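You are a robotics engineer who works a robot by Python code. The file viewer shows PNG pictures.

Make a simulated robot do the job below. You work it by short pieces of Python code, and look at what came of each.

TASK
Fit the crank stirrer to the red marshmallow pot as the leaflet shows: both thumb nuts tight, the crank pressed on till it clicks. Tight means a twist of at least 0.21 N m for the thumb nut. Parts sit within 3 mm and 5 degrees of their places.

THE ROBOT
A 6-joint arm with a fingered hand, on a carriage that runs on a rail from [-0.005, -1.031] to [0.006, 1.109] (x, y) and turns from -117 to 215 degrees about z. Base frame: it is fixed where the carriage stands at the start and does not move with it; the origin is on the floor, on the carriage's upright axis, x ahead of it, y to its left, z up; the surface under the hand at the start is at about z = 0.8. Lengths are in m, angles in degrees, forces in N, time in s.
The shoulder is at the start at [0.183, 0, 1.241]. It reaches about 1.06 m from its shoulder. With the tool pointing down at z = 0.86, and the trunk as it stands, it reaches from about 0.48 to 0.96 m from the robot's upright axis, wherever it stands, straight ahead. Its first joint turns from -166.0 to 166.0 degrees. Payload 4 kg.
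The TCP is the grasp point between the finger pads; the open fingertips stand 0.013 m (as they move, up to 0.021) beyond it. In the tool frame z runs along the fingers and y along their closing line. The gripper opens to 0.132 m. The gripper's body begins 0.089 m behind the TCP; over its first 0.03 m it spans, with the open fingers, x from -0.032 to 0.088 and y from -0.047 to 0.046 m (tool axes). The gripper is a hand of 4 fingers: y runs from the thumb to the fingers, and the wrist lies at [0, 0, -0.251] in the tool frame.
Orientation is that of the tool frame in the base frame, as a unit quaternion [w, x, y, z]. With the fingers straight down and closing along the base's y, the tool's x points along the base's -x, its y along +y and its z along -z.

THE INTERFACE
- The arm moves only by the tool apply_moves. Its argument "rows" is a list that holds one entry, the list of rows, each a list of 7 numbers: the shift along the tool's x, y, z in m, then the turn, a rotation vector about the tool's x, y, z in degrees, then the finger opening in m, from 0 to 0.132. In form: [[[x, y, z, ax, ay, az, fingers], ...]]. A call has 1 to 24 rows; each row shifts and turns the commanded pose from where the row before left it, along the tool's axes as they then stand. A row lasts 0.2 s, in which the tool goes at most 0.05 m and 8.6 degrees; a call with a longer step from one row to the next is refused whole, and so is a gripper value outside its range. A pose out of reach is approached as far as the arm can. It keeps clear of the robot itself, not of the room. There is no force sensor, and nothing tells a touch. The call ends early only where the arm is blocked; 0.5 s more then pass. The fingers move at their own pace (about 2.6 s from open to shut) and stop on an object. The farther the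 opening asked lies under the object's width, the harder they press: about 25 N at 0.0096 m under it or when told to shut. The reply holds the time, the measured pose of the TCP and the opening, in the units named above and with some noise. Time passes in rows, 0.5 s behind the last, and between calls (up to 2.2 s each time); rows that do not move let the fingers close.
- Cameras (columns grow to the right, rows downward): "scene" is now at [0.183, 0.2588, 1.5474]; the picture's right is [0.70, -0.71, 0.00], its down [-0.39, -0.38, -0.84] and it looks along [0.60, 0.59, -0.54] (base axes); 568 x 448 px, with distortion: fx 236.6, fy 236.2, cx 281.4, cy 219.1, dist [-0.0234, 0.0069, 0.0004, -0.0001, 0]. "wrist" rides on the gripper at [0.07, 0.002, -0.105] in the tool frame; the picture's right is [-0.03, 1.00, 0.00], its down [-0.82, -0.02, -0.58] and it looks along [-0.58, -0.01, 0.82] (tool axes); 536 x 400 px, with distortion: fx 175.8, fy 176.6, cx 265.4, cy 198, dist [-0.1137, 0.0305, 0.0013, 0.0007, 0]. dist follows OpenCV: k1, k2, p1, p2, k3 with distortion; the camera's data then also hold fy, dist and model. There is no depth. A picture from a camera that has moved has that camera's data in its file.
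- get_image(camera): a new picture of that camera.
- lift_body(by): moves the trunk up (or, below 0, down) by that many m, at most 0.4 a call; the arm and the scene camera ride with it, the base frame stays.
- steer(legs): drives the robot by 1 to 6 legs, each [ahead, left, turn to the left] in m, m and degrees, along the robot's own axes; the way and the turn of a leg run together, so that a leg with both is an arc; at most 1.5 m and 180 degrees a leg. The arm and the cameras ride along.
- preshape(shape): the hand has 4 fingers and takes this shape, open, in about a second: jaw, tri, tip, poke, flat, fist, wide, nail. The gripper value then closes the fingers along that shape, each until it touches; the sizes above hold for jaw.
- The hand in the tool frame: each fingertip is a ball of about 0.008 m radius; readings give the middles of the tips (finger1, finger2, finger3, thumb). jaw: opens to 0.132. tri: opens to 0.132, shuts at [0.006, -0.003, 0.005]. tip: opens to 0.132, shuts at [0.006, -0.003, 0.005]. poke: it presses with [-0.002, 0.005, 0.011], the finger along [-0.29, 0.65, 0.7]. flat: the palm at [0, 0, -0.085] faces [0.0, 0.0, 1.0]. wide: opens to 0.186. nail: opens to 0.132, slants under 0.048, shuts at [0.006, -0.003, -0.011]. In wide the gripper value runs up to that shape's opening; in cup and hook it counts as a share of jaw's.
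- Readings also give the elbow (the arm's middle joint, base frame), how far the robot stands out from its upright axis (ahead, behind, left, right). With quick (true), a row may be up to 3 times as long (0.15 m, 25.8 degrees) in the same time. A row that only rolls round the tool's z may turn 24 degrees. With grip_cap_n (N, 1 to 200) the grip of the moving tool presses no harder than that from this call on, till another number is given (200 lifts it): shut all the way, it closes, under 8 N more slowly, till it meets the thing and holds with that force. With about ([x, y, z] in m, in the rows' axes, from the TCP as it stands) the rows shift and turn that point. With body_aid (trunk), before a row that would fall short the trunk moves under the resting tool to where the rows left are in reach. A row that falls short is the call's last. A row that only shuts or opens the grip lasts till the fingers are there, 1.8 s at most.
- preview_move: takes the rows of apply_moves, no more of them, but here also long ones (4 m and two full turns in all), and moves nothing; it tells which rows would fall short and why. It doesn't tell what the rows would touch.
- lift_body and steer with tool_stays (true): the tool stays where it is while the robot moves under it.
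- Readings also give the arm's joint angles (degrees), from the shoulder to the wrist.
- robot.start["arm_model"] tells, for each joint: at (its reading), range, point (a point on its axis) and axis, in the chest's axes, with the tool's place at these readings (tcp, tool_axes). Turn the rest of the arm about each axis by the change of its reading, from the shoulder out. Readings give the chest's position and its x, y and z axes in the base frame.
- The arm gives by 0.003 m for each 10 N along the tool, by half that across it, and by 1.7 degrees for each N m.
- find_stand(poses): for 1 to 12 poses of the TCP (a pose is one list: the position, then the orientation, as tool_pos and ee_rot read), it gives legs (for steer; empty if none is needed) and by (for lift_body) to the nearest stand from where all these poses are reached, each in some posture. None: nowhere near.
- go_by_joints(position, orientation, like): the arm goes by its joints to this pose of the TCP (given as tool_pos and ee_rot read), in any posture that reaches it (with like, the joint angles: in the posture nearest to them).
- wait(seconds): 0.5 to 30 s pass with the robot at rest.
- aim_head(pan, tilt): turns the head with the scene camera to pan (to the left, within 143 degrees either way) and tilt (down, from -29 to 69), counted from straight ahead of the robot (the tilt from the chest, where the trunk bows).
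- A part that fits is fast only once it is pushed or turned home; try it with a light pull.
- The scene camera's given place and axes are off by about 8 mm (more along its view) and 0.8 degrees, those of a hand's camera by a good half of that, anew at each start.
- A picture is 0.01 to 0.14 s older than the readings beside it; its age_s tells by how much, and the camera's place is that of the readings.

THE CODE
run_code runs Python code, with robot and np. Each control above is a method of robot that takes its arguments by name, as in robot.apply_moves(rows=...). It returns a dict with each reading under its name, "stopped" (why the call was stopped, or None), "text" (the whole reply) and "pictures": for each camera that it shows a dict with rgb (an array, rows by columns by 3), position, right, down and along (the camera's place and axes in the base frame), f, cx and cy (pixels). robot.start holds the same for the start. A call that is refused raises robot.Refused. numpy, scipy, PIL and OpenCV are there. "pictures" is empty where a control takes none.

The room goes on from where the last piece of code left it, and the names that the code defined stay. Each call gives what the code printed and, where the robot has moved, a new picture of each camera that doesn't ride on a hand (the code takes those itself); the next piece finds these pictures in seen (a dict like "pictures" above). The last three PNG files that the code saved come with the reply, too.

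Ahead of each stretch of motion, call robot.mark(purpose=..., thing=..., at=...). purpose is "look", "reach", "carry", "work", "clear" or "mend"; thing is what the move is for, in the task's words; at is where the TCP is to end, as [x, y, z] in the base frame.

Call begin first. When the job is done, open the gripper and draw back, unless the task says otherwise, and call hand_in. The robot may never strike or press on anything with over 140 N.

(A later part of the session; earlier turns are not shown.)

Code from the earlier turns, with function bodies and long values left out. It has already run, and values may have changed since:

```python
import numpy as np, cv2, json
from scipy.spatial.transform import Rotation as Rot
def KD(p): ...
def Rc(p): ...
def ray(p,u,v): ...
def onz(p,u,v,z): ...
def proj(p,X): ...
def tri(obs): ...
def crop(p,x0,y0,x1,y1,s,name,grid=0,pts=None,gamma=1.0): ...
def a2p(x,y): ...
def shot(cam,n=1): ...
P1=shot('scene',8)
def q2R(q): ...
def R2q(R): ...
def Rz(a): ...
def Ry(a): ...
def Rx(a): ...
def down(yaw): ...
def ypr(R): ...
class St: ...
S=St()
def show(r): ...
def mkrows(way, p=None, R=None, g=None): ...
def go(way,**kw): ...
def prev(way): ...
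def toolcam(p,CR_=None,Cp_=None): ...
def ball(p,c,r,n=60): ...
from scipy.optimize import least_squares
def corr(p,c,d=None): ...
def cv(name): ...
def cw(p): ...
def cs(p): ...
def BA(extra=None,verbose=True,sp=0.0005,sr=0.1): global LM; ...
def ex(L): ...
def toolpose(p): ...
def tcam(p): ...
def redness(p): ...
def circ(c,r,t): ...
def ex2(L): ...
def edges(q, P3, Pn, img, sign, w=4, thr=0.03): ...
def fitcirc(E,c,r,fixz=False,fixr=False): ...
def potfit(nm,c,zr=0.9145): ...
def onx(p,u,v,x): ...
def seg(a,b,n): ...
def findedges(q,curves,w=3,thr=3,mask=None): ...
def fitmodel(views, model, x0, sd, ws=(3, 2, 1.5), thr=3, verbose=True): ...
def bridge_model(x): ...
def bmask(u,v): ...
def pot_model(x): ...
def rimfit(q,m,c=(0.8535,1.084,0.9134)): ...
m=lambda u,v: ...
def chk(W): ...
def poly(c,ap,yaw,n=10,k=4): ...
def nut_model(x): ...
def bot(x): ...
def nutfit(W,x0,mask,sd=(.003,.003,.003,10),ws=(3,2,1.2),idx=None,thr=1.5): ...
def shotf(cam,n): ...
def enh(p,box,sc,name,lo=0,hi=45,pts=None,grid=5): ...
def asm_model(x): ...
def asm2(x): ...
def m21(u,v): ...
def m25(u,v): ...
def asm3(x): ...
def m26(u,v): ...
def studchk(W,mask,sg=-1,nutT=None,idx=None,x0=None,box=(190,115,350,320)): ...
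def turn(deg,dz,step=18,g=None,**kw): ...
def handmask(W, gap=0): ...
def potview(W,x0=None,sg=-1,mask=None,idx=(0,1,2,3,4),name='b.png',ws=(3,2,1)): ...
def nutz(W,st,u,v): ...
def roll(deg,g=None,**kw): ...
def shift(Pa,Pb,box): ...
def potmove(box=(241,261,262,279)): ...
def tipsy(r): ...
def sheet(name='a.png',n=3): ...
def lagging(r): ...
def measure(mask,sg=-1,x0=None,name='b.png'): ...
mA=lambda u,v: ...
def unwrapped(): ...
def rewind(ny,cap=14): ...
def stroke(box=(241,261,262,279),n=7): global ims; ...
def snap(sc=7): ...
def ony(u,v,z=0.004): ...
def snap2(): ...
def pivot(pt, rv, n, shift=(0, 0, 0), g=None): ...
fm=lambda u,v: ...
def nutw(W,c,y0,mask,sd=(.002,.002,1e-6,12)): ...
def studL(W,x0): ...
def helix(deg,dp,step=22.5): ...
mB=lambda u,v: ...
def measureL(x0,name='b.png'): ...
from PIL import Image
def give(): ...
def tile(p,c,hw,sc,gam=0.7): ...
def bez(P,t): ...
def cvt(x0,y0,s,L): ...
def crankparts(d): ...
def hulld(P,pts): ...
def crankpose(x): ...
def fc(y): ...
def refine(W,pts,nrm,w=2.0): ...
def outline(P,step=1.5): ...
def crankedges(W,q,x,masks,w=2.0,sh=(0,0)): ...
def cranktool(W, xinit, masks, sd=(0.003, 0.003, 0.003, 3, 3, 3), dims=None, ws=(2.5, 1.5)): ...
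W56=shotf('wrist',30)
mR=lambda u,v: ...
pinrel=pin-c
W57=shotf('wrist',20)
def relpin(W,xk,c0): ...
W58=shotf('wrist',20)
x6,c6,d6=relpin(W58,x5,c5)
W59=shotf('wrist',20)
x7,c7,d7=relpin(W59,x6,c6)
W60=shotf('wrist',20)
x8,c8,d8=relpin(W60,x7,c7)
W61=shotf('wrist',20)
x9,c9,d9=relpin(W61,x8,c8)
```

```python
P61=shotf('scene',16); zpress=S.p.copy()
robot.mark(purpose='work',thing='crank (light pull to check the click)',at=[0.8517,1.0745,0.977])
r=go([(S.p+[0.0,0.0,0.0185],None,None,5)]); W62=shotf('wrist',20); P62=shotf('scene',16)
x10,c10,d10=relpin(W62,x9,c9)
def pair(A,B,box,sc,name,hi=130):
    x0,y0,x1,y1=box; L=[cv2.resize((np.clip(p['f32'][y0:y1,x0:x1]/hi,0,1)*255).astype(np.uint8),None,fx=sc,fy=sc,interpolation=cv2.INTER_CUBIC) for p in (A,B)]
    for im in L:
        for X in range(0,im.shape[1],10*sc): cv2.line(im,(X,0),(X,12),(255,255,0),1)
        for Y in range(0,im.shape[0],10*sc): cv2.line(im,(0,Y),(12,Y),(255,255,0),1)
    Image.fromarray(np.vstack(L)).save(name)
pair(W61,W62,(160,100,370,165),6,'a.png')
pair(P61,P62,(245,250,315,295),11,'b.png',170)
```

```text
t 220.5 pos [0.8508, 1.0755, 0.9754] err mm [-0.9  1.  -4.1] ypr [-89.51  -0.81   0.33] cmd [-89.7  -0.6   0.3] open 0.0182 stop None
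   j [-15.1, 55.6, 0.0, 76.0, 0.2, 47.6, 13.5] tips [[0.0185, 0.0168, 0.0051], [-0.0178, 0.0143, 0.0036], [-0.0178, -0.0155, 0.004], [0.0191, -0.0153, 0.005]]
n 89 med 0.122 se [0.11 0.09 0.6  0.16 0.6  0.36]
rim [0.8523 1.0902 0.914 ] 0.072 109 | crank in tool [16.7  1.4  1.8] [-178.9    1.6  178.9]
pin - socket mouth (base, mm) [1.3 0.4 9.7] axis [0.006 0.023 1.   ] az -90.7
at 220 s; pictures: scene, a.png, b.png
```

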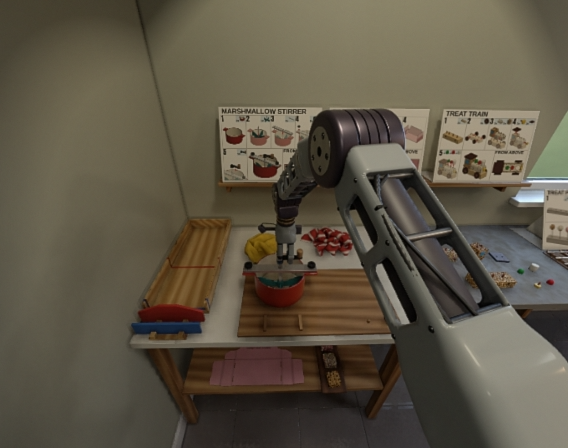

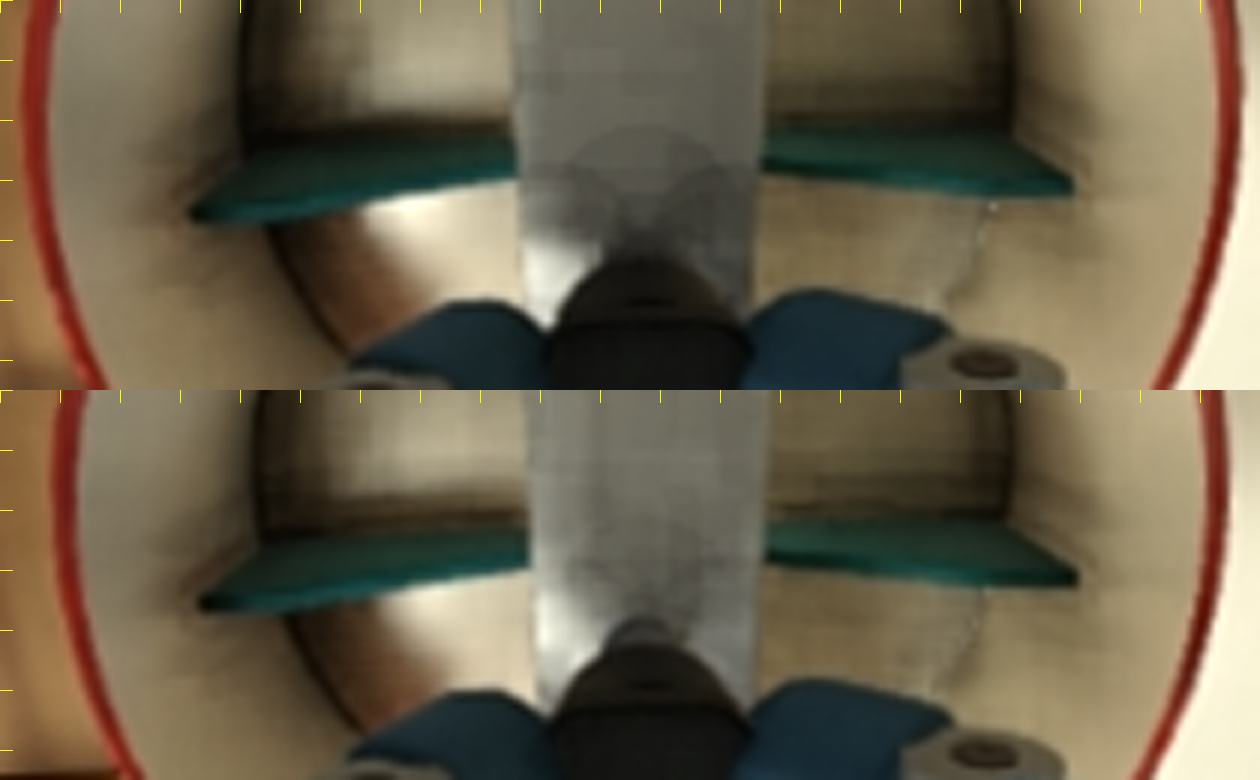

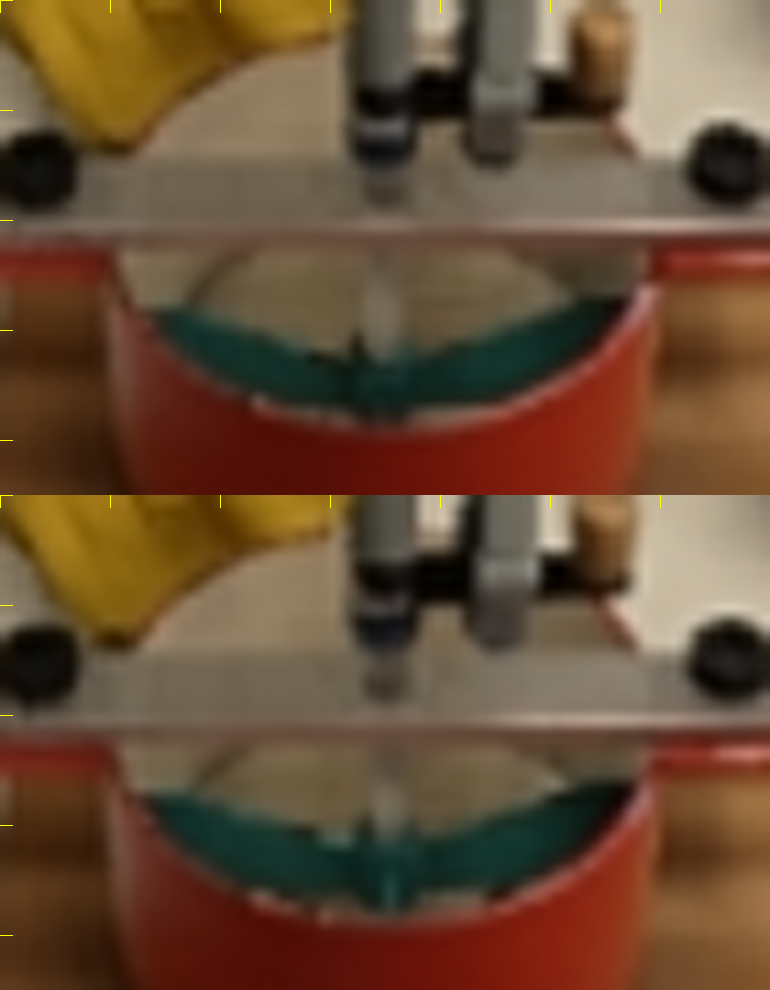

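```python
names=[k for k,v in globals().items() if isinstance(v,dict) and 'rgb' in v and k[0]=='W' and k[1:].isdigit()]
L=[]
for k in names:
    p=globals()[k]; n_=int(k[1:])
    if n_<6 or n_>50: continue
    cc=np.array([0.8525,1.0835,0.95]) if n_<37 else np.array([0.851,1.0915,0.95])
    q_=cw(p); d=cc-q_['position']; z=d@q_['along']
    if z<=0.02: continue
    u,v=proj(q_,cc)[0]
    if 10<u<526 and 10<v<310:
        uv=proj(q_,[cc-[0,0,0.01],cc+[0,0,0.01]]); L.append((k,int(u),int(v),round(np.linalg.norm(uv[1]-uv[0]),1),cc))
print([l[:4] for l in L])
L=sorted(L,key=lambda l:-l[3])[:6]
T6=[tile(cw(globals()[l[0]]),l[4],45,420,0.8) for l in L]; print([l[0] for l in L])
Image.fromarray(np.vstack([np.hstack(T6[:3]),np.hstack(T6[3:])])).save('a.png')
```

```text
[('W6', 265, 126, np.float64(4.1)), ('W7', 257, 161, np.float64(10.7)), ('W8', 266, 146, np.float64(8.0)), ('W9', 267, 197, np.float64(25.2)), ('W10', 266, 201, np.float64(25.6)), ('W11', 269, 148, np.float64(8.2)), ('W15', 267, 192, np.float64(11.9)), ('W16', 269, 208, np.float64(15.8)), ('W17', 267, 214, np.float64(17.3)), ('W18', 267, 213, np.float64(17.3)), ('W19', 265, 227, np.float64(20.2)), ('W20', 267, 240, np.float64(23.9)), ('W21', 268, 185, np.float64(11.0)), ('W25', 284, 262, np.float64(14.9)), ('W26', 284, 271, np.float64(15.8)), ('W27', 286, 275, np.float64(16.4)), ('W28', 285, 276, np.float64(16.6)), ('W29', 441, 108, np.float64(30.8)), ('W30', 219, 274, np.float64(17.5)), ('W31', 218, 274, np.float64(17.4)), ('W32', 297, 276, np.float64(16.9)), ('W33', 223, 278, np.float64(17.5)), ('W34', 218, 277, np.float64(17.8)), ('W35', 219, 280, np.float64(18.1)), ('W36', 225, 284, np.float64(18.2)), ('W37', 79, 173, np.float64(30.6)), ('W38', 65, 166, np.float64(32.6)), ('W39', 71, 158, np.float64(28.9)),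 ('W40', 120, 79, np.float64(19.8)), ('W46', 127, 212, np.float64(21.8)), ('W47', 440, 54, np.float64(41.2)), ('W48', 453, 49, np.float64(51.8)), ('W50', 351, 217, np.float64(13.7))]
['W48', 'W47', 'W38', 'W29', 'W37', 'W39']
at 220 s; pictures: a.png
```

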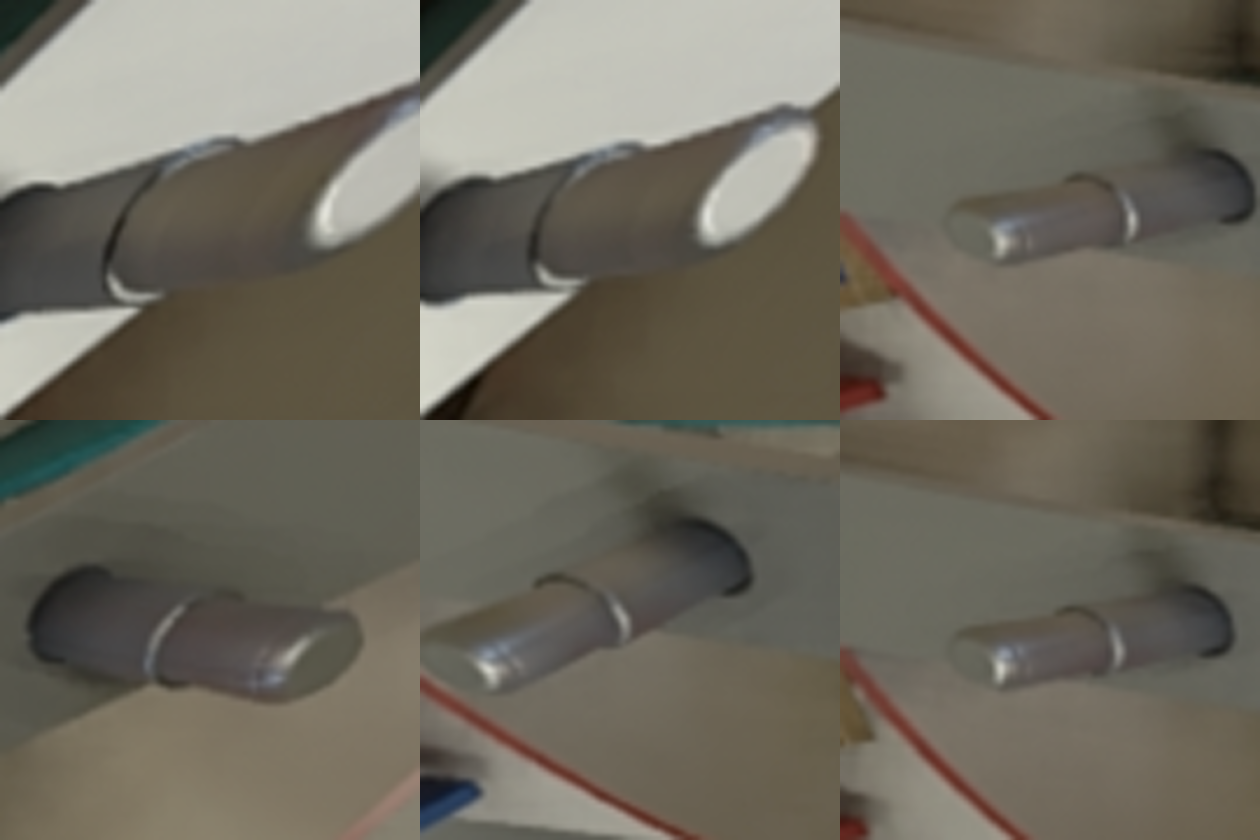

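```python
def tp(k,ox,oy,Lp):
    l=[l for l in L if l[0]==k][0]; return cvt(l[1]-45,l[2]-45,420/90,[(X-ox,Y-oy) for X,Y in Lp])
DAT={'W47':dict(top=tp('W47',420,0,[(704,225),(715,240),(745,228),(790,185),(813,140),(800,122),(760,140),(720,185)]),step=tp('W47',420,0,[(533,260),(545,280),(575,285),(545,205),(575,165),(625,145)]),hole=tp('W47',420,0,[(485,180),(445,192),(425,215),(440,298)])),
 'W38':dict(top=tp('W38',840,0,[(945,225),(960,211),(985,218),(1000,240),(990,254),(962,246)]),step=tp('W38',840,0,[(1075,174),(1105,178),(1128,198),(1138,222),(1128,241)]),hole=tp('W38',840,0,[(1205,150),(1235,163),(1254,195),(1245,220)])),
 'W39':dict(top=tp('W39',840,420,[(950,655),(965,640),(988,646),(1000,665),(992,680),(965,674)]),step=tp('W39',840,420,[(1068,607),(1095,612),(1115,630),(1123,652),(1113,671)]),hole=tp('W39',840,420,[(1190,586),(1215,597),(1234,630),(1222,653)]))}
T=np.linspace(0,2*np.pi,120,endpoint=False)
for k,Dd in DAT.items():
    q_=cw(globals()[k])
    try: cr,md,n=rimfit(q_,lambda u,v: handmask(u,v),(0.851,1.0915,0.9134))
    except Exception as e: cr=np.array([0.851,1.0915,0.9134]); n=0; md=0
    def f(y):
        res=[(y[0]-cr[0]-pinrel[0])/0.0005*0.3,(y[1]-cr[1]-pinrel[1])/0.0005*0.3]
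        for j,kk in enumerate(['top','step','hole']): res+=list(hulld(proj(q_,circ([y[0],y[1],y[2+j]],y[5+j],T)),Dd[kk]))
        return np.array(res)
    s=least_squares(f,[cr[0],cr[1],0.9605,0.943,0.924,0.0039,0.006,0.007],x_scale=0.001)
    print(k,cr,n,'z above rim',((s.x[2:5]-cr[2])*1e3).round(1),'r',(s.x[5:]*1e3).round(1),'pin len',((s.x[2]-s.x[3])*1e3).round(1),np.abs(s.fun).mean().round(2))
```

```text
W47 [0.8509 1.0922 0.9133] 84 z above rim [48.9 33.  12.6] r [3.2 5.6 6. ] pin len 15.9 0.3
W38 [0.8501 1.0882 0.9135] 130 z above rim [48.2 32.  10.9] r [3.2 5.8 6.8] pin len 16.2 0.37
W39 [0.8487 1.0893 0.9143] 134 z above rim [48.  31.9 10.3] r [3.3 5.7 6.7] pin len 16.1 0.28
at 220 s; pictures: none, as the robot has not moved
```

```python
def teal(W):
    f=W['f32']; return (f[...,1]-f[...,0])/(f[...,1]+f[...,0]+8)
def tips(W,box=(170,85,365,150)):
    t=teal(W); x0,y0,x1,y1=box; s=8
    big=cv2.resize(t[y0:y1,x0:x1].astype(np.float32),None,fx=s,fy=s,interpolation=cv2.INTER_CUBIC)
    m=(big>0.12).astype(np.uint8); out=[]
    n,lab,st,_=cv2.connectedComponentsWithStats(m)
    ids=[i for i in range(1,n) if st[i,4]>3000 and st[i,2]>3*st[i,3]*0.8]
    il=min(ids,key=lambda i:st[i,0]); ir=max(ids,key=lambda i:st[i,0]+st[i,2])
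    for i,sg in ((il,-1),(ir,1)):
        yy,xx=np.nonzero(lab==i); e=(sg*xx).max(); k=sg*xx>e-2*s
        out.append([x0+(sg*e+.5)/s-.5,y0+(yy[k].mean()+.5)/s-.5])
    return np.array(out)
def paddlepos(W,c0,span=None,z=None):
    q=cw(W); c,md,n=rimfit(q,lambda u,v: 3<v<150 and not (240<u<293),c0); t=tips(W)
    if z is not None: zz=c[2]+z
    else:
        from scipy.optimize import brentq
        zz=brentq(lambda z_: np.linalg.norm(onz(q,*t[0],z_)-onz(q,*t[1],z_))-span,0.8,0.95)
    A,B=onz(q,*t[0],zz),onz(q,*t[1],zz); d=B-A
    print(t.round(1).tolist(),'mid rel rim mm',(((A+B)/2-c)*1e3).round(1),'span',np.linalg.norm(d).round(4),'yaw',np.degrees(np.arctan2(d[1],d[0])).round(2))
    return A,B,c
# blade-tip height from two views of the paddle at rest
tA,tB=tips(W56),tips(W58)
for i in (0,1): print(tri([(cw(W56),*tA[i]),(cw(W58),*tB[i])]))
for Wk in (W56,W57,W58,W59,W60,W61,W62): paddlepos(Wk,c9,span=0.166)
```

```text
(array([0.7682, 1.0905, 0.8719]), [array([-0.56, -0.08]), array([0.59, 0.07])])
(array([0.9382, 1.0908, 0.8657]), [array([-0.13,  0.04]), array([ 0.13, -0.03])])
[[200.9, 104.6], [334.4, 99.2]] mid rel rim mm [  1.1   1.2 -41.4] span 0.166 yaw 0.4
[[198.2, 128.6], [331.2, 124.8]] mid rel rim mm [  0.5   1.9 -41.3] span 0.166 yaw 0.5
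[[196.3, 131.4], [335.1, 127.5]] mid rel rim mm [  0.4   1.9 -40.5] span 0.166 yaw 0.55
[[194.3, 133.0], [337.1, 129.1]] mid rel rim mm [  0.3   1.7 -41.3] span 0.166 yaw 0.5
[[192.9, 134.2], [337.4, 130.0]] mid rel rim mm [  0.    1.7 -41. ] span 0.166 yaw 0.63
[[192.4, 134.7], [337.7, 130.4]] mid rel rim mm [  0.1   1.8 -40.5] span 0.166 yaw 0.65
[[194.8, 134.5], [337.9, 130.5]] mid rel rim mm [  0.3   0.1 -36.3] span 0.166 yaw 0.54
at 220 s; pictures: none, as the robot has not moved
```

```python
robot.mark(purpose='carry',thing='crank with the paddle',at=[0.8517,1.0747,0.9695])
r=go([(S.p+[0.0002,0.0002,-0.0095],None,None,4)]); W63=shotf('wrist',20)
x11,c11,d11=relpin(W63,x10,c10); paddlepos(W63,c11,span=0.166);
```

```text
t 221.4 pos [0.8525, 1.0749, 0.9695] err mm [ 0.6  0.2 -0.5] ypr [-89.51  -0.73   0.41] cmd [-89.7  -0.6   0.3] open 0.0182 stop None
   j [-15.1, 56.3, 0.0, 75.8, 0.3, 47.0, 13.5] tips [[0.0185, 0.0168, 0.0051], [-0.0178, 0.0143, 0.0036], [-0.0178, -0.0155, 0.004], [0.0191, -0.0153, 0.005]]
n 89 med 0.101 se [0.1  0.1  0.54 0.16 0.53 0.31]
rim [0.8525 1.0895 0.9142] 0.057 106 | crank in tool [16.7  1.4  2. ] [-178.9    1.   178.4]
pin - socket mouth (base, mm) [ 1.2  0.2 16.1] axis [0.013 0.011 1.   ] az -90.5
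[[193.4, 134.0], [337.6, 129.7]] mid rel rim mm [ -0.4   1.3 -41.4] span 0.166 yaw 0.67
at 221 s; pictures: scene
```

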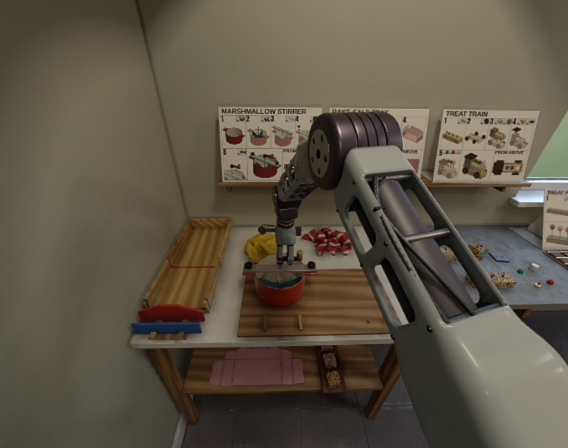

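```python
robot.mark(purpose='clear',thing='crank',at=[0.80,1.03,1.10])
p0=S.p.copy()
r=go([(None,None,0.05,1),(p0+[0,0,0.012],None,None,1),(p0+[0,0,0.035],None,None,1),(p0+[0,0,0.065],None,None,1)],grip_cap_n=200); W64=shotf('wrist',20); P64=shotf('scene',16)
Image.fromarray(W64['rgb']).resize((1072,800),Image.LANCZOS).save('a.png')
crop(P64,235,230,325,315,11,'b.png',grid=5,gamma=0.7)
```

```text
t 223.7 pos [0.8493, 1.0744, 1.0349] err mm [-2.6 -0.3 -0.1] ypr [-89.51  -0.73   0.41] cmd [-89.7  -0.6   0.3] open 0.051 stop None
   j [-15.0, 50.8, 0.0, 75.8, 0.2, 52.5, 13.5] tips [[0.0175, 0.0335, 0.0053], [-0.0174, 0.0335, 0.0045], [-0.0177, -0.0341, 0.006], [0.018, -0.0335, 0.0044]]
at 224 s; pictures: scene, a.png, b.png
```

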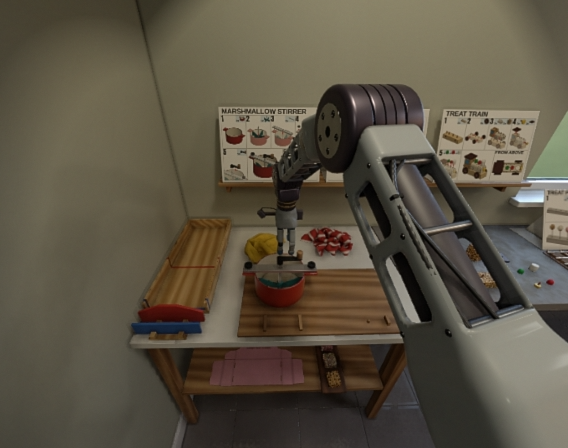

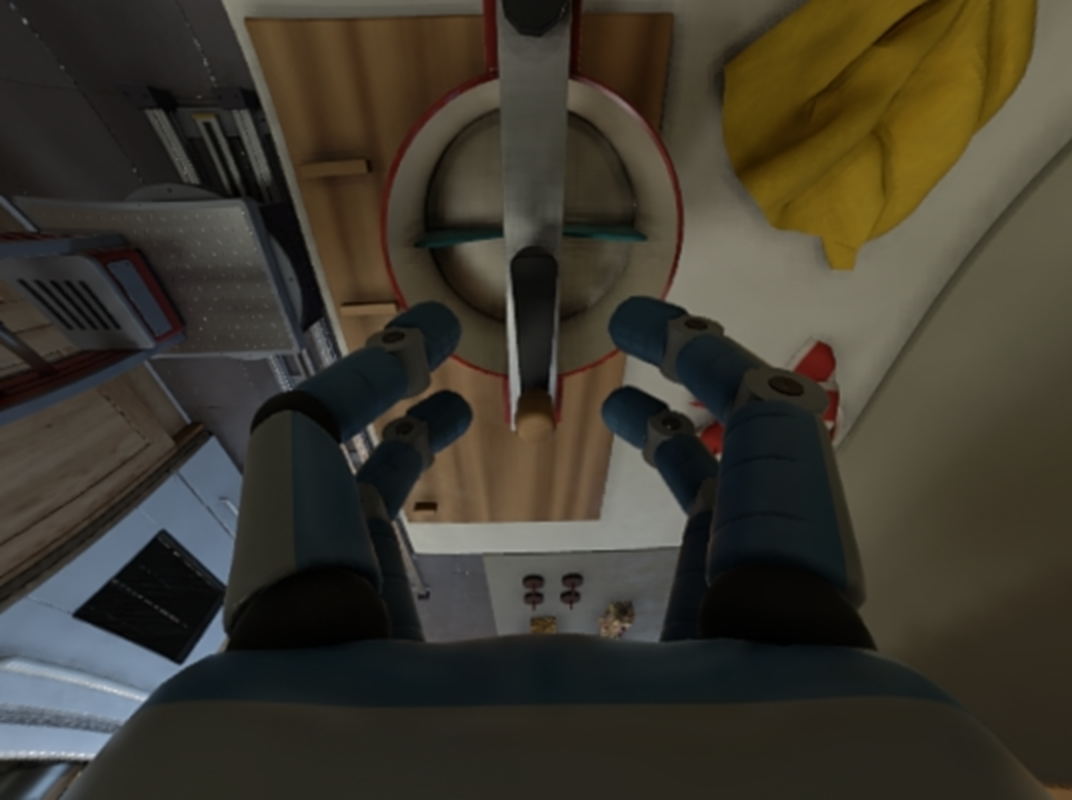

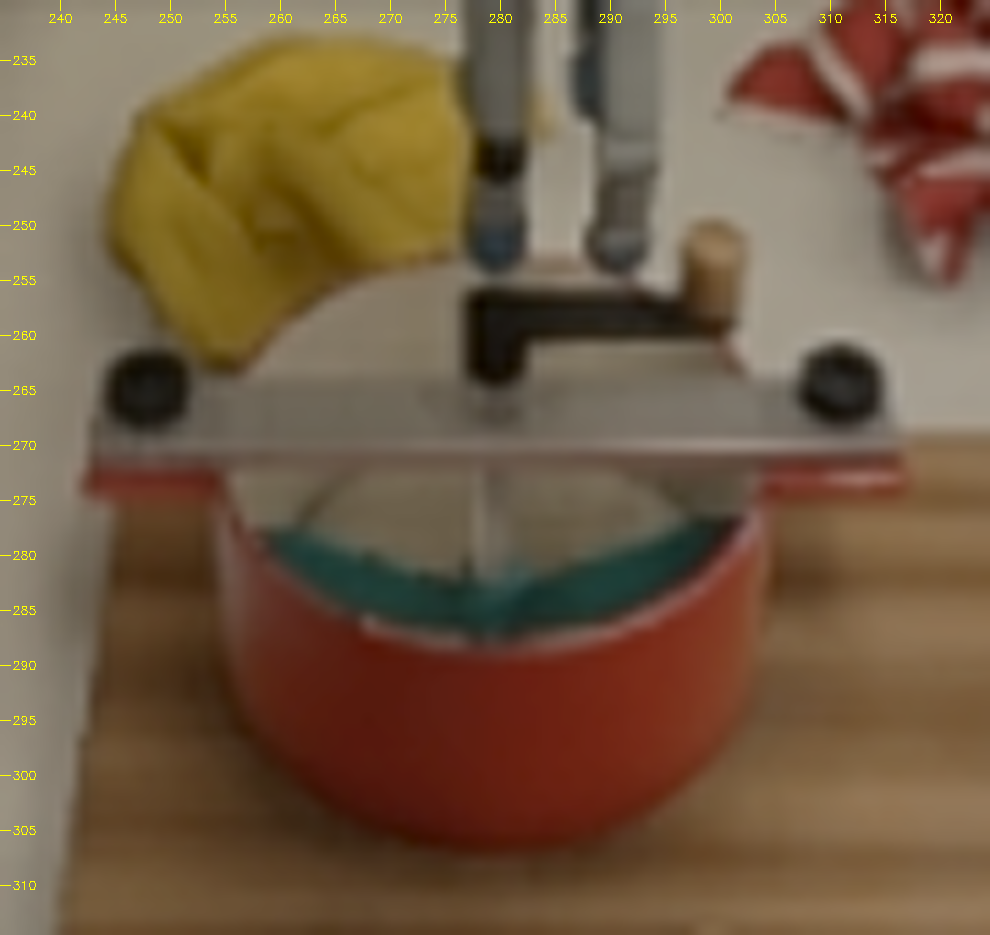

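```python
q=cw(W64); a,b=toolpose(W64)
A,B,cf=paddlepos(W64,c11,span=0.166)
pk=cf+[0,0,0.0471-0.016+0.0235]; Rk=Rz(-90.5)
xi=np.r_[b.T@(pk-a),Rot.from_matrix(b.T@Rk).as_euler('ZYX',degrees=True)]
xf,O=cranktool(W64,xi,dict(arm=lambda u,v:v<190,hub=lambda u,v:v<132,knob=lambda u,v:v>205),ws=(2,1.5))
ph,Rh=crankpose(xf); print('crank top rel rim mm',((a+b@ph-cf)*1e3).round(1),'axis',(b@Rh[:,2]).round(3),'az',np.degrees(np.arctan2(*(b@Rh[:,0])[[1,0]])).round(1),'rim',cf)
enh(W64,(230,105,305,230),8,'a.png',0,120,pts=np.vstack(list(O.values())))
prev([([0.78,1.02,1.10],down(-90),0.07,4)])
```

```text
[[208.1, 121.6], [322.3, 118.4]] mid rel rim mm [ -0.4   1.3 -40.8] span 0.166 yaw 0.5
n 134 med 0.184 se [0.17 0.07 0.45 0.14 0.61 0.36]
crank top rel rim mm [-0.3  0.8 52.4] axis [-0.001  0.035  0.999] az -90.3 rim [0.851  1.0911 0.9138]
every row is in reach
fingertips at the last pose, as now bent (base frame): [[0.813, 1.039, 1.093], [0.814, 1.003, 1.093], [0.746, 1.002, 1.092], [0.747, 1.039, 1.093]]
at 224 s; pictures: scene, a.png
```

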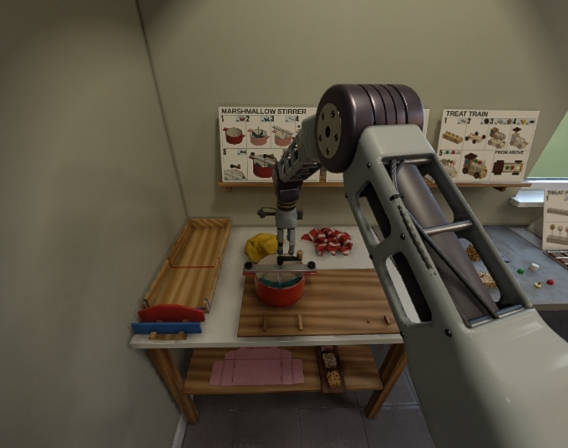

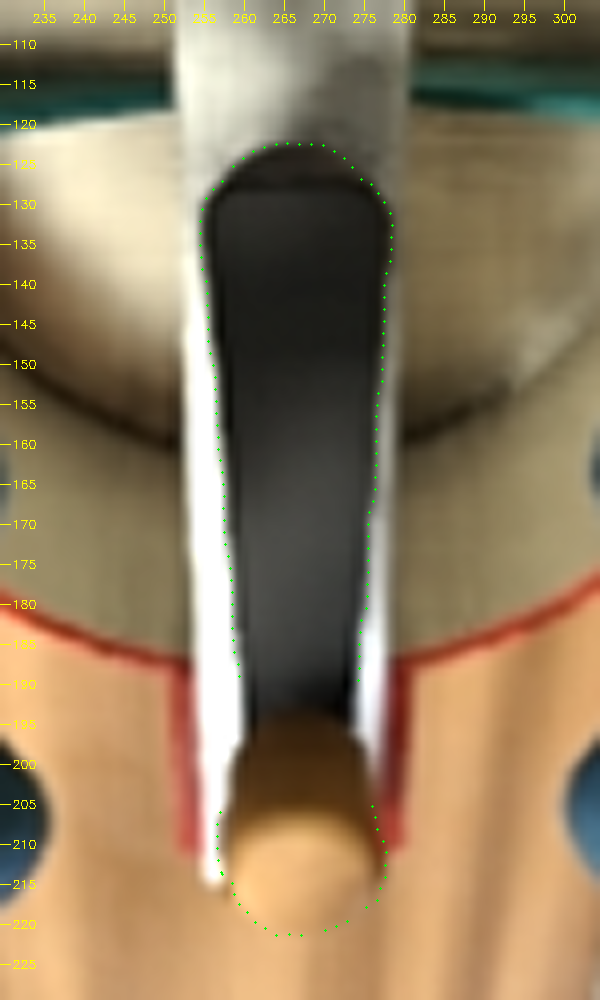

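```python
robot.mark(purpose='clear',thing='crank',at=[0.76,0.99,1.10])
r=go([([0.835,1.06,1.065],None,0.07,1),([0.76,0.99,1.10],down(-90),None,4)])
Pend=shotf('scene',12); Wend=shotf('wrist',10)
A_=cv2.resize(P1['rgb'][205:355,125:385],None,fx=4,fy=4,interpolation=cv2.INTER_CUBIC); B_=cv2.resize(Pend['rgb'][205:355,125:385],None,fx=4,fy=4,interpolation=cv2.INTER_CUBIC)
Image.fromarray(np.vstack([A_,B_])).save('a.png')
Image.fromarray(Wend['rgb']).resize((1072,800),Image.LANCZOS).save('b.png')
```

```text
t 225.1 pos [0.7597, 0.9907, 1.0996] err mm [-0.3  0.7 -0.4] ypr [-89.43  -0.08   0.08] cmd [-90.   0.  -0.] open 0.0695 stop None
   j [-9.2, 33.9, 0.0, 97.9, 0.1, 48.1, 7.7] tips [[0.0183, 0.0438, 0.0049], [-0.0175, 0.0426, 0.0055], [-0.0184, -0.0416, 0.0061], [0.0195, -0.0431, 0.0049]]
at 225 s; pictures: scene, a.png, b.png
```

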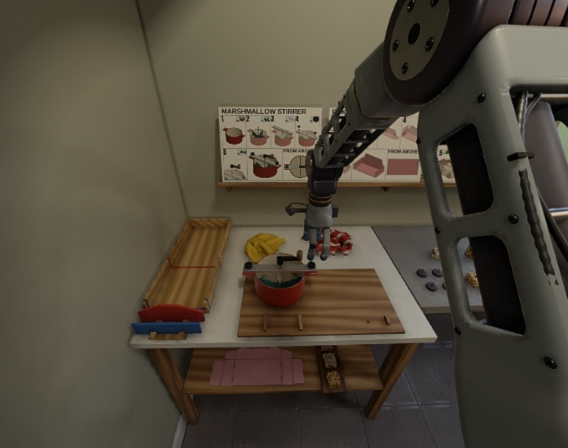

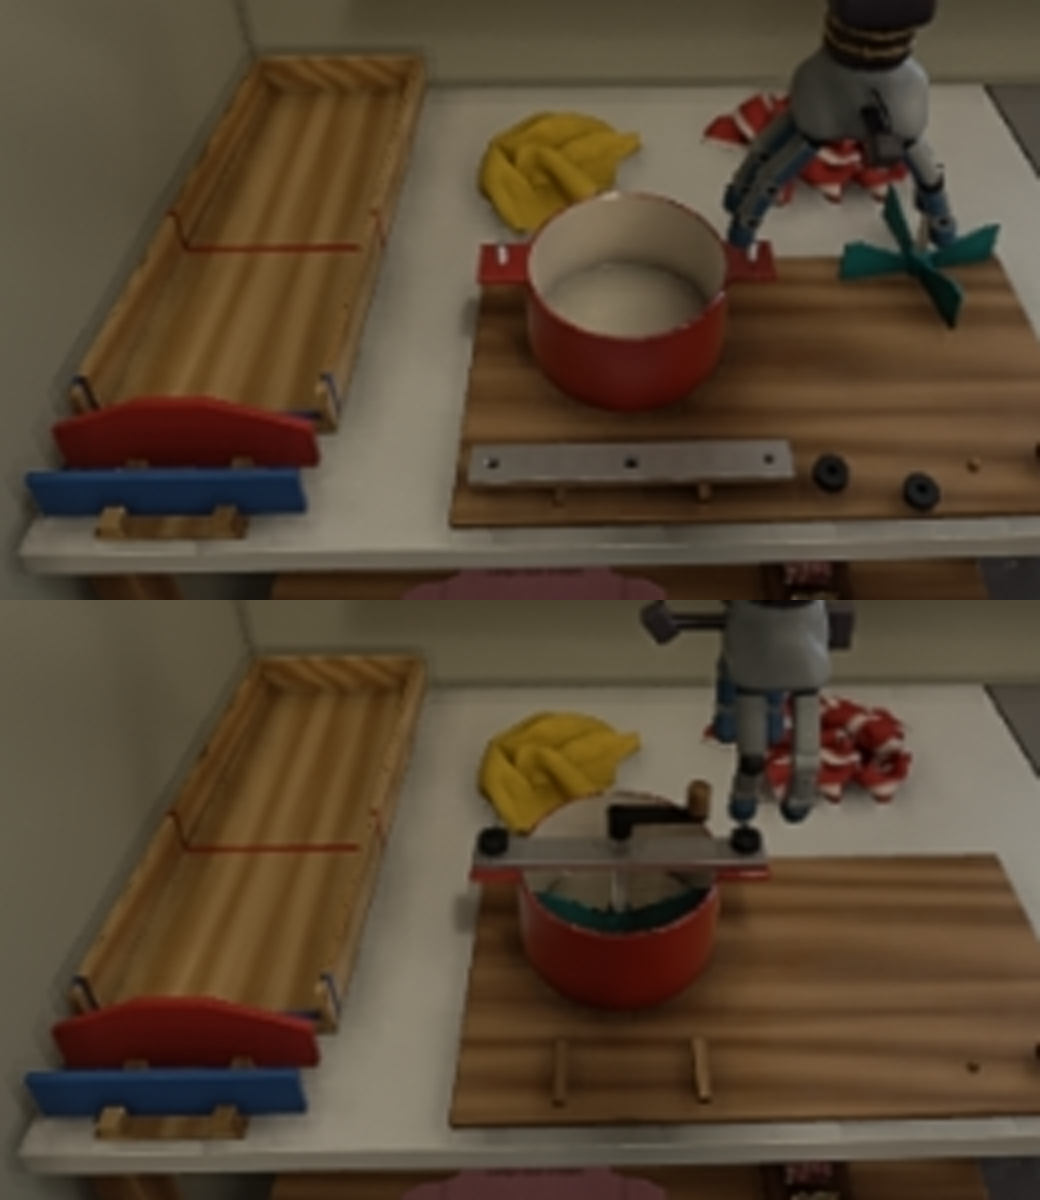

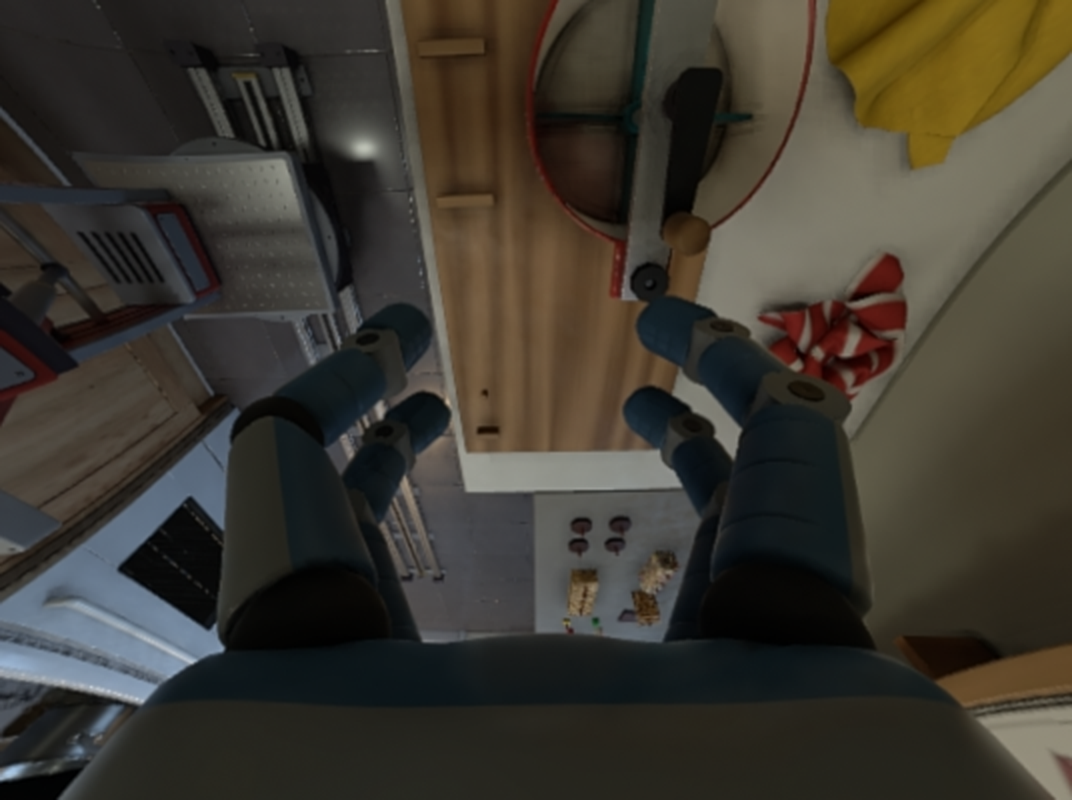

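Request:
hand_in()

```text
Handed in.
```

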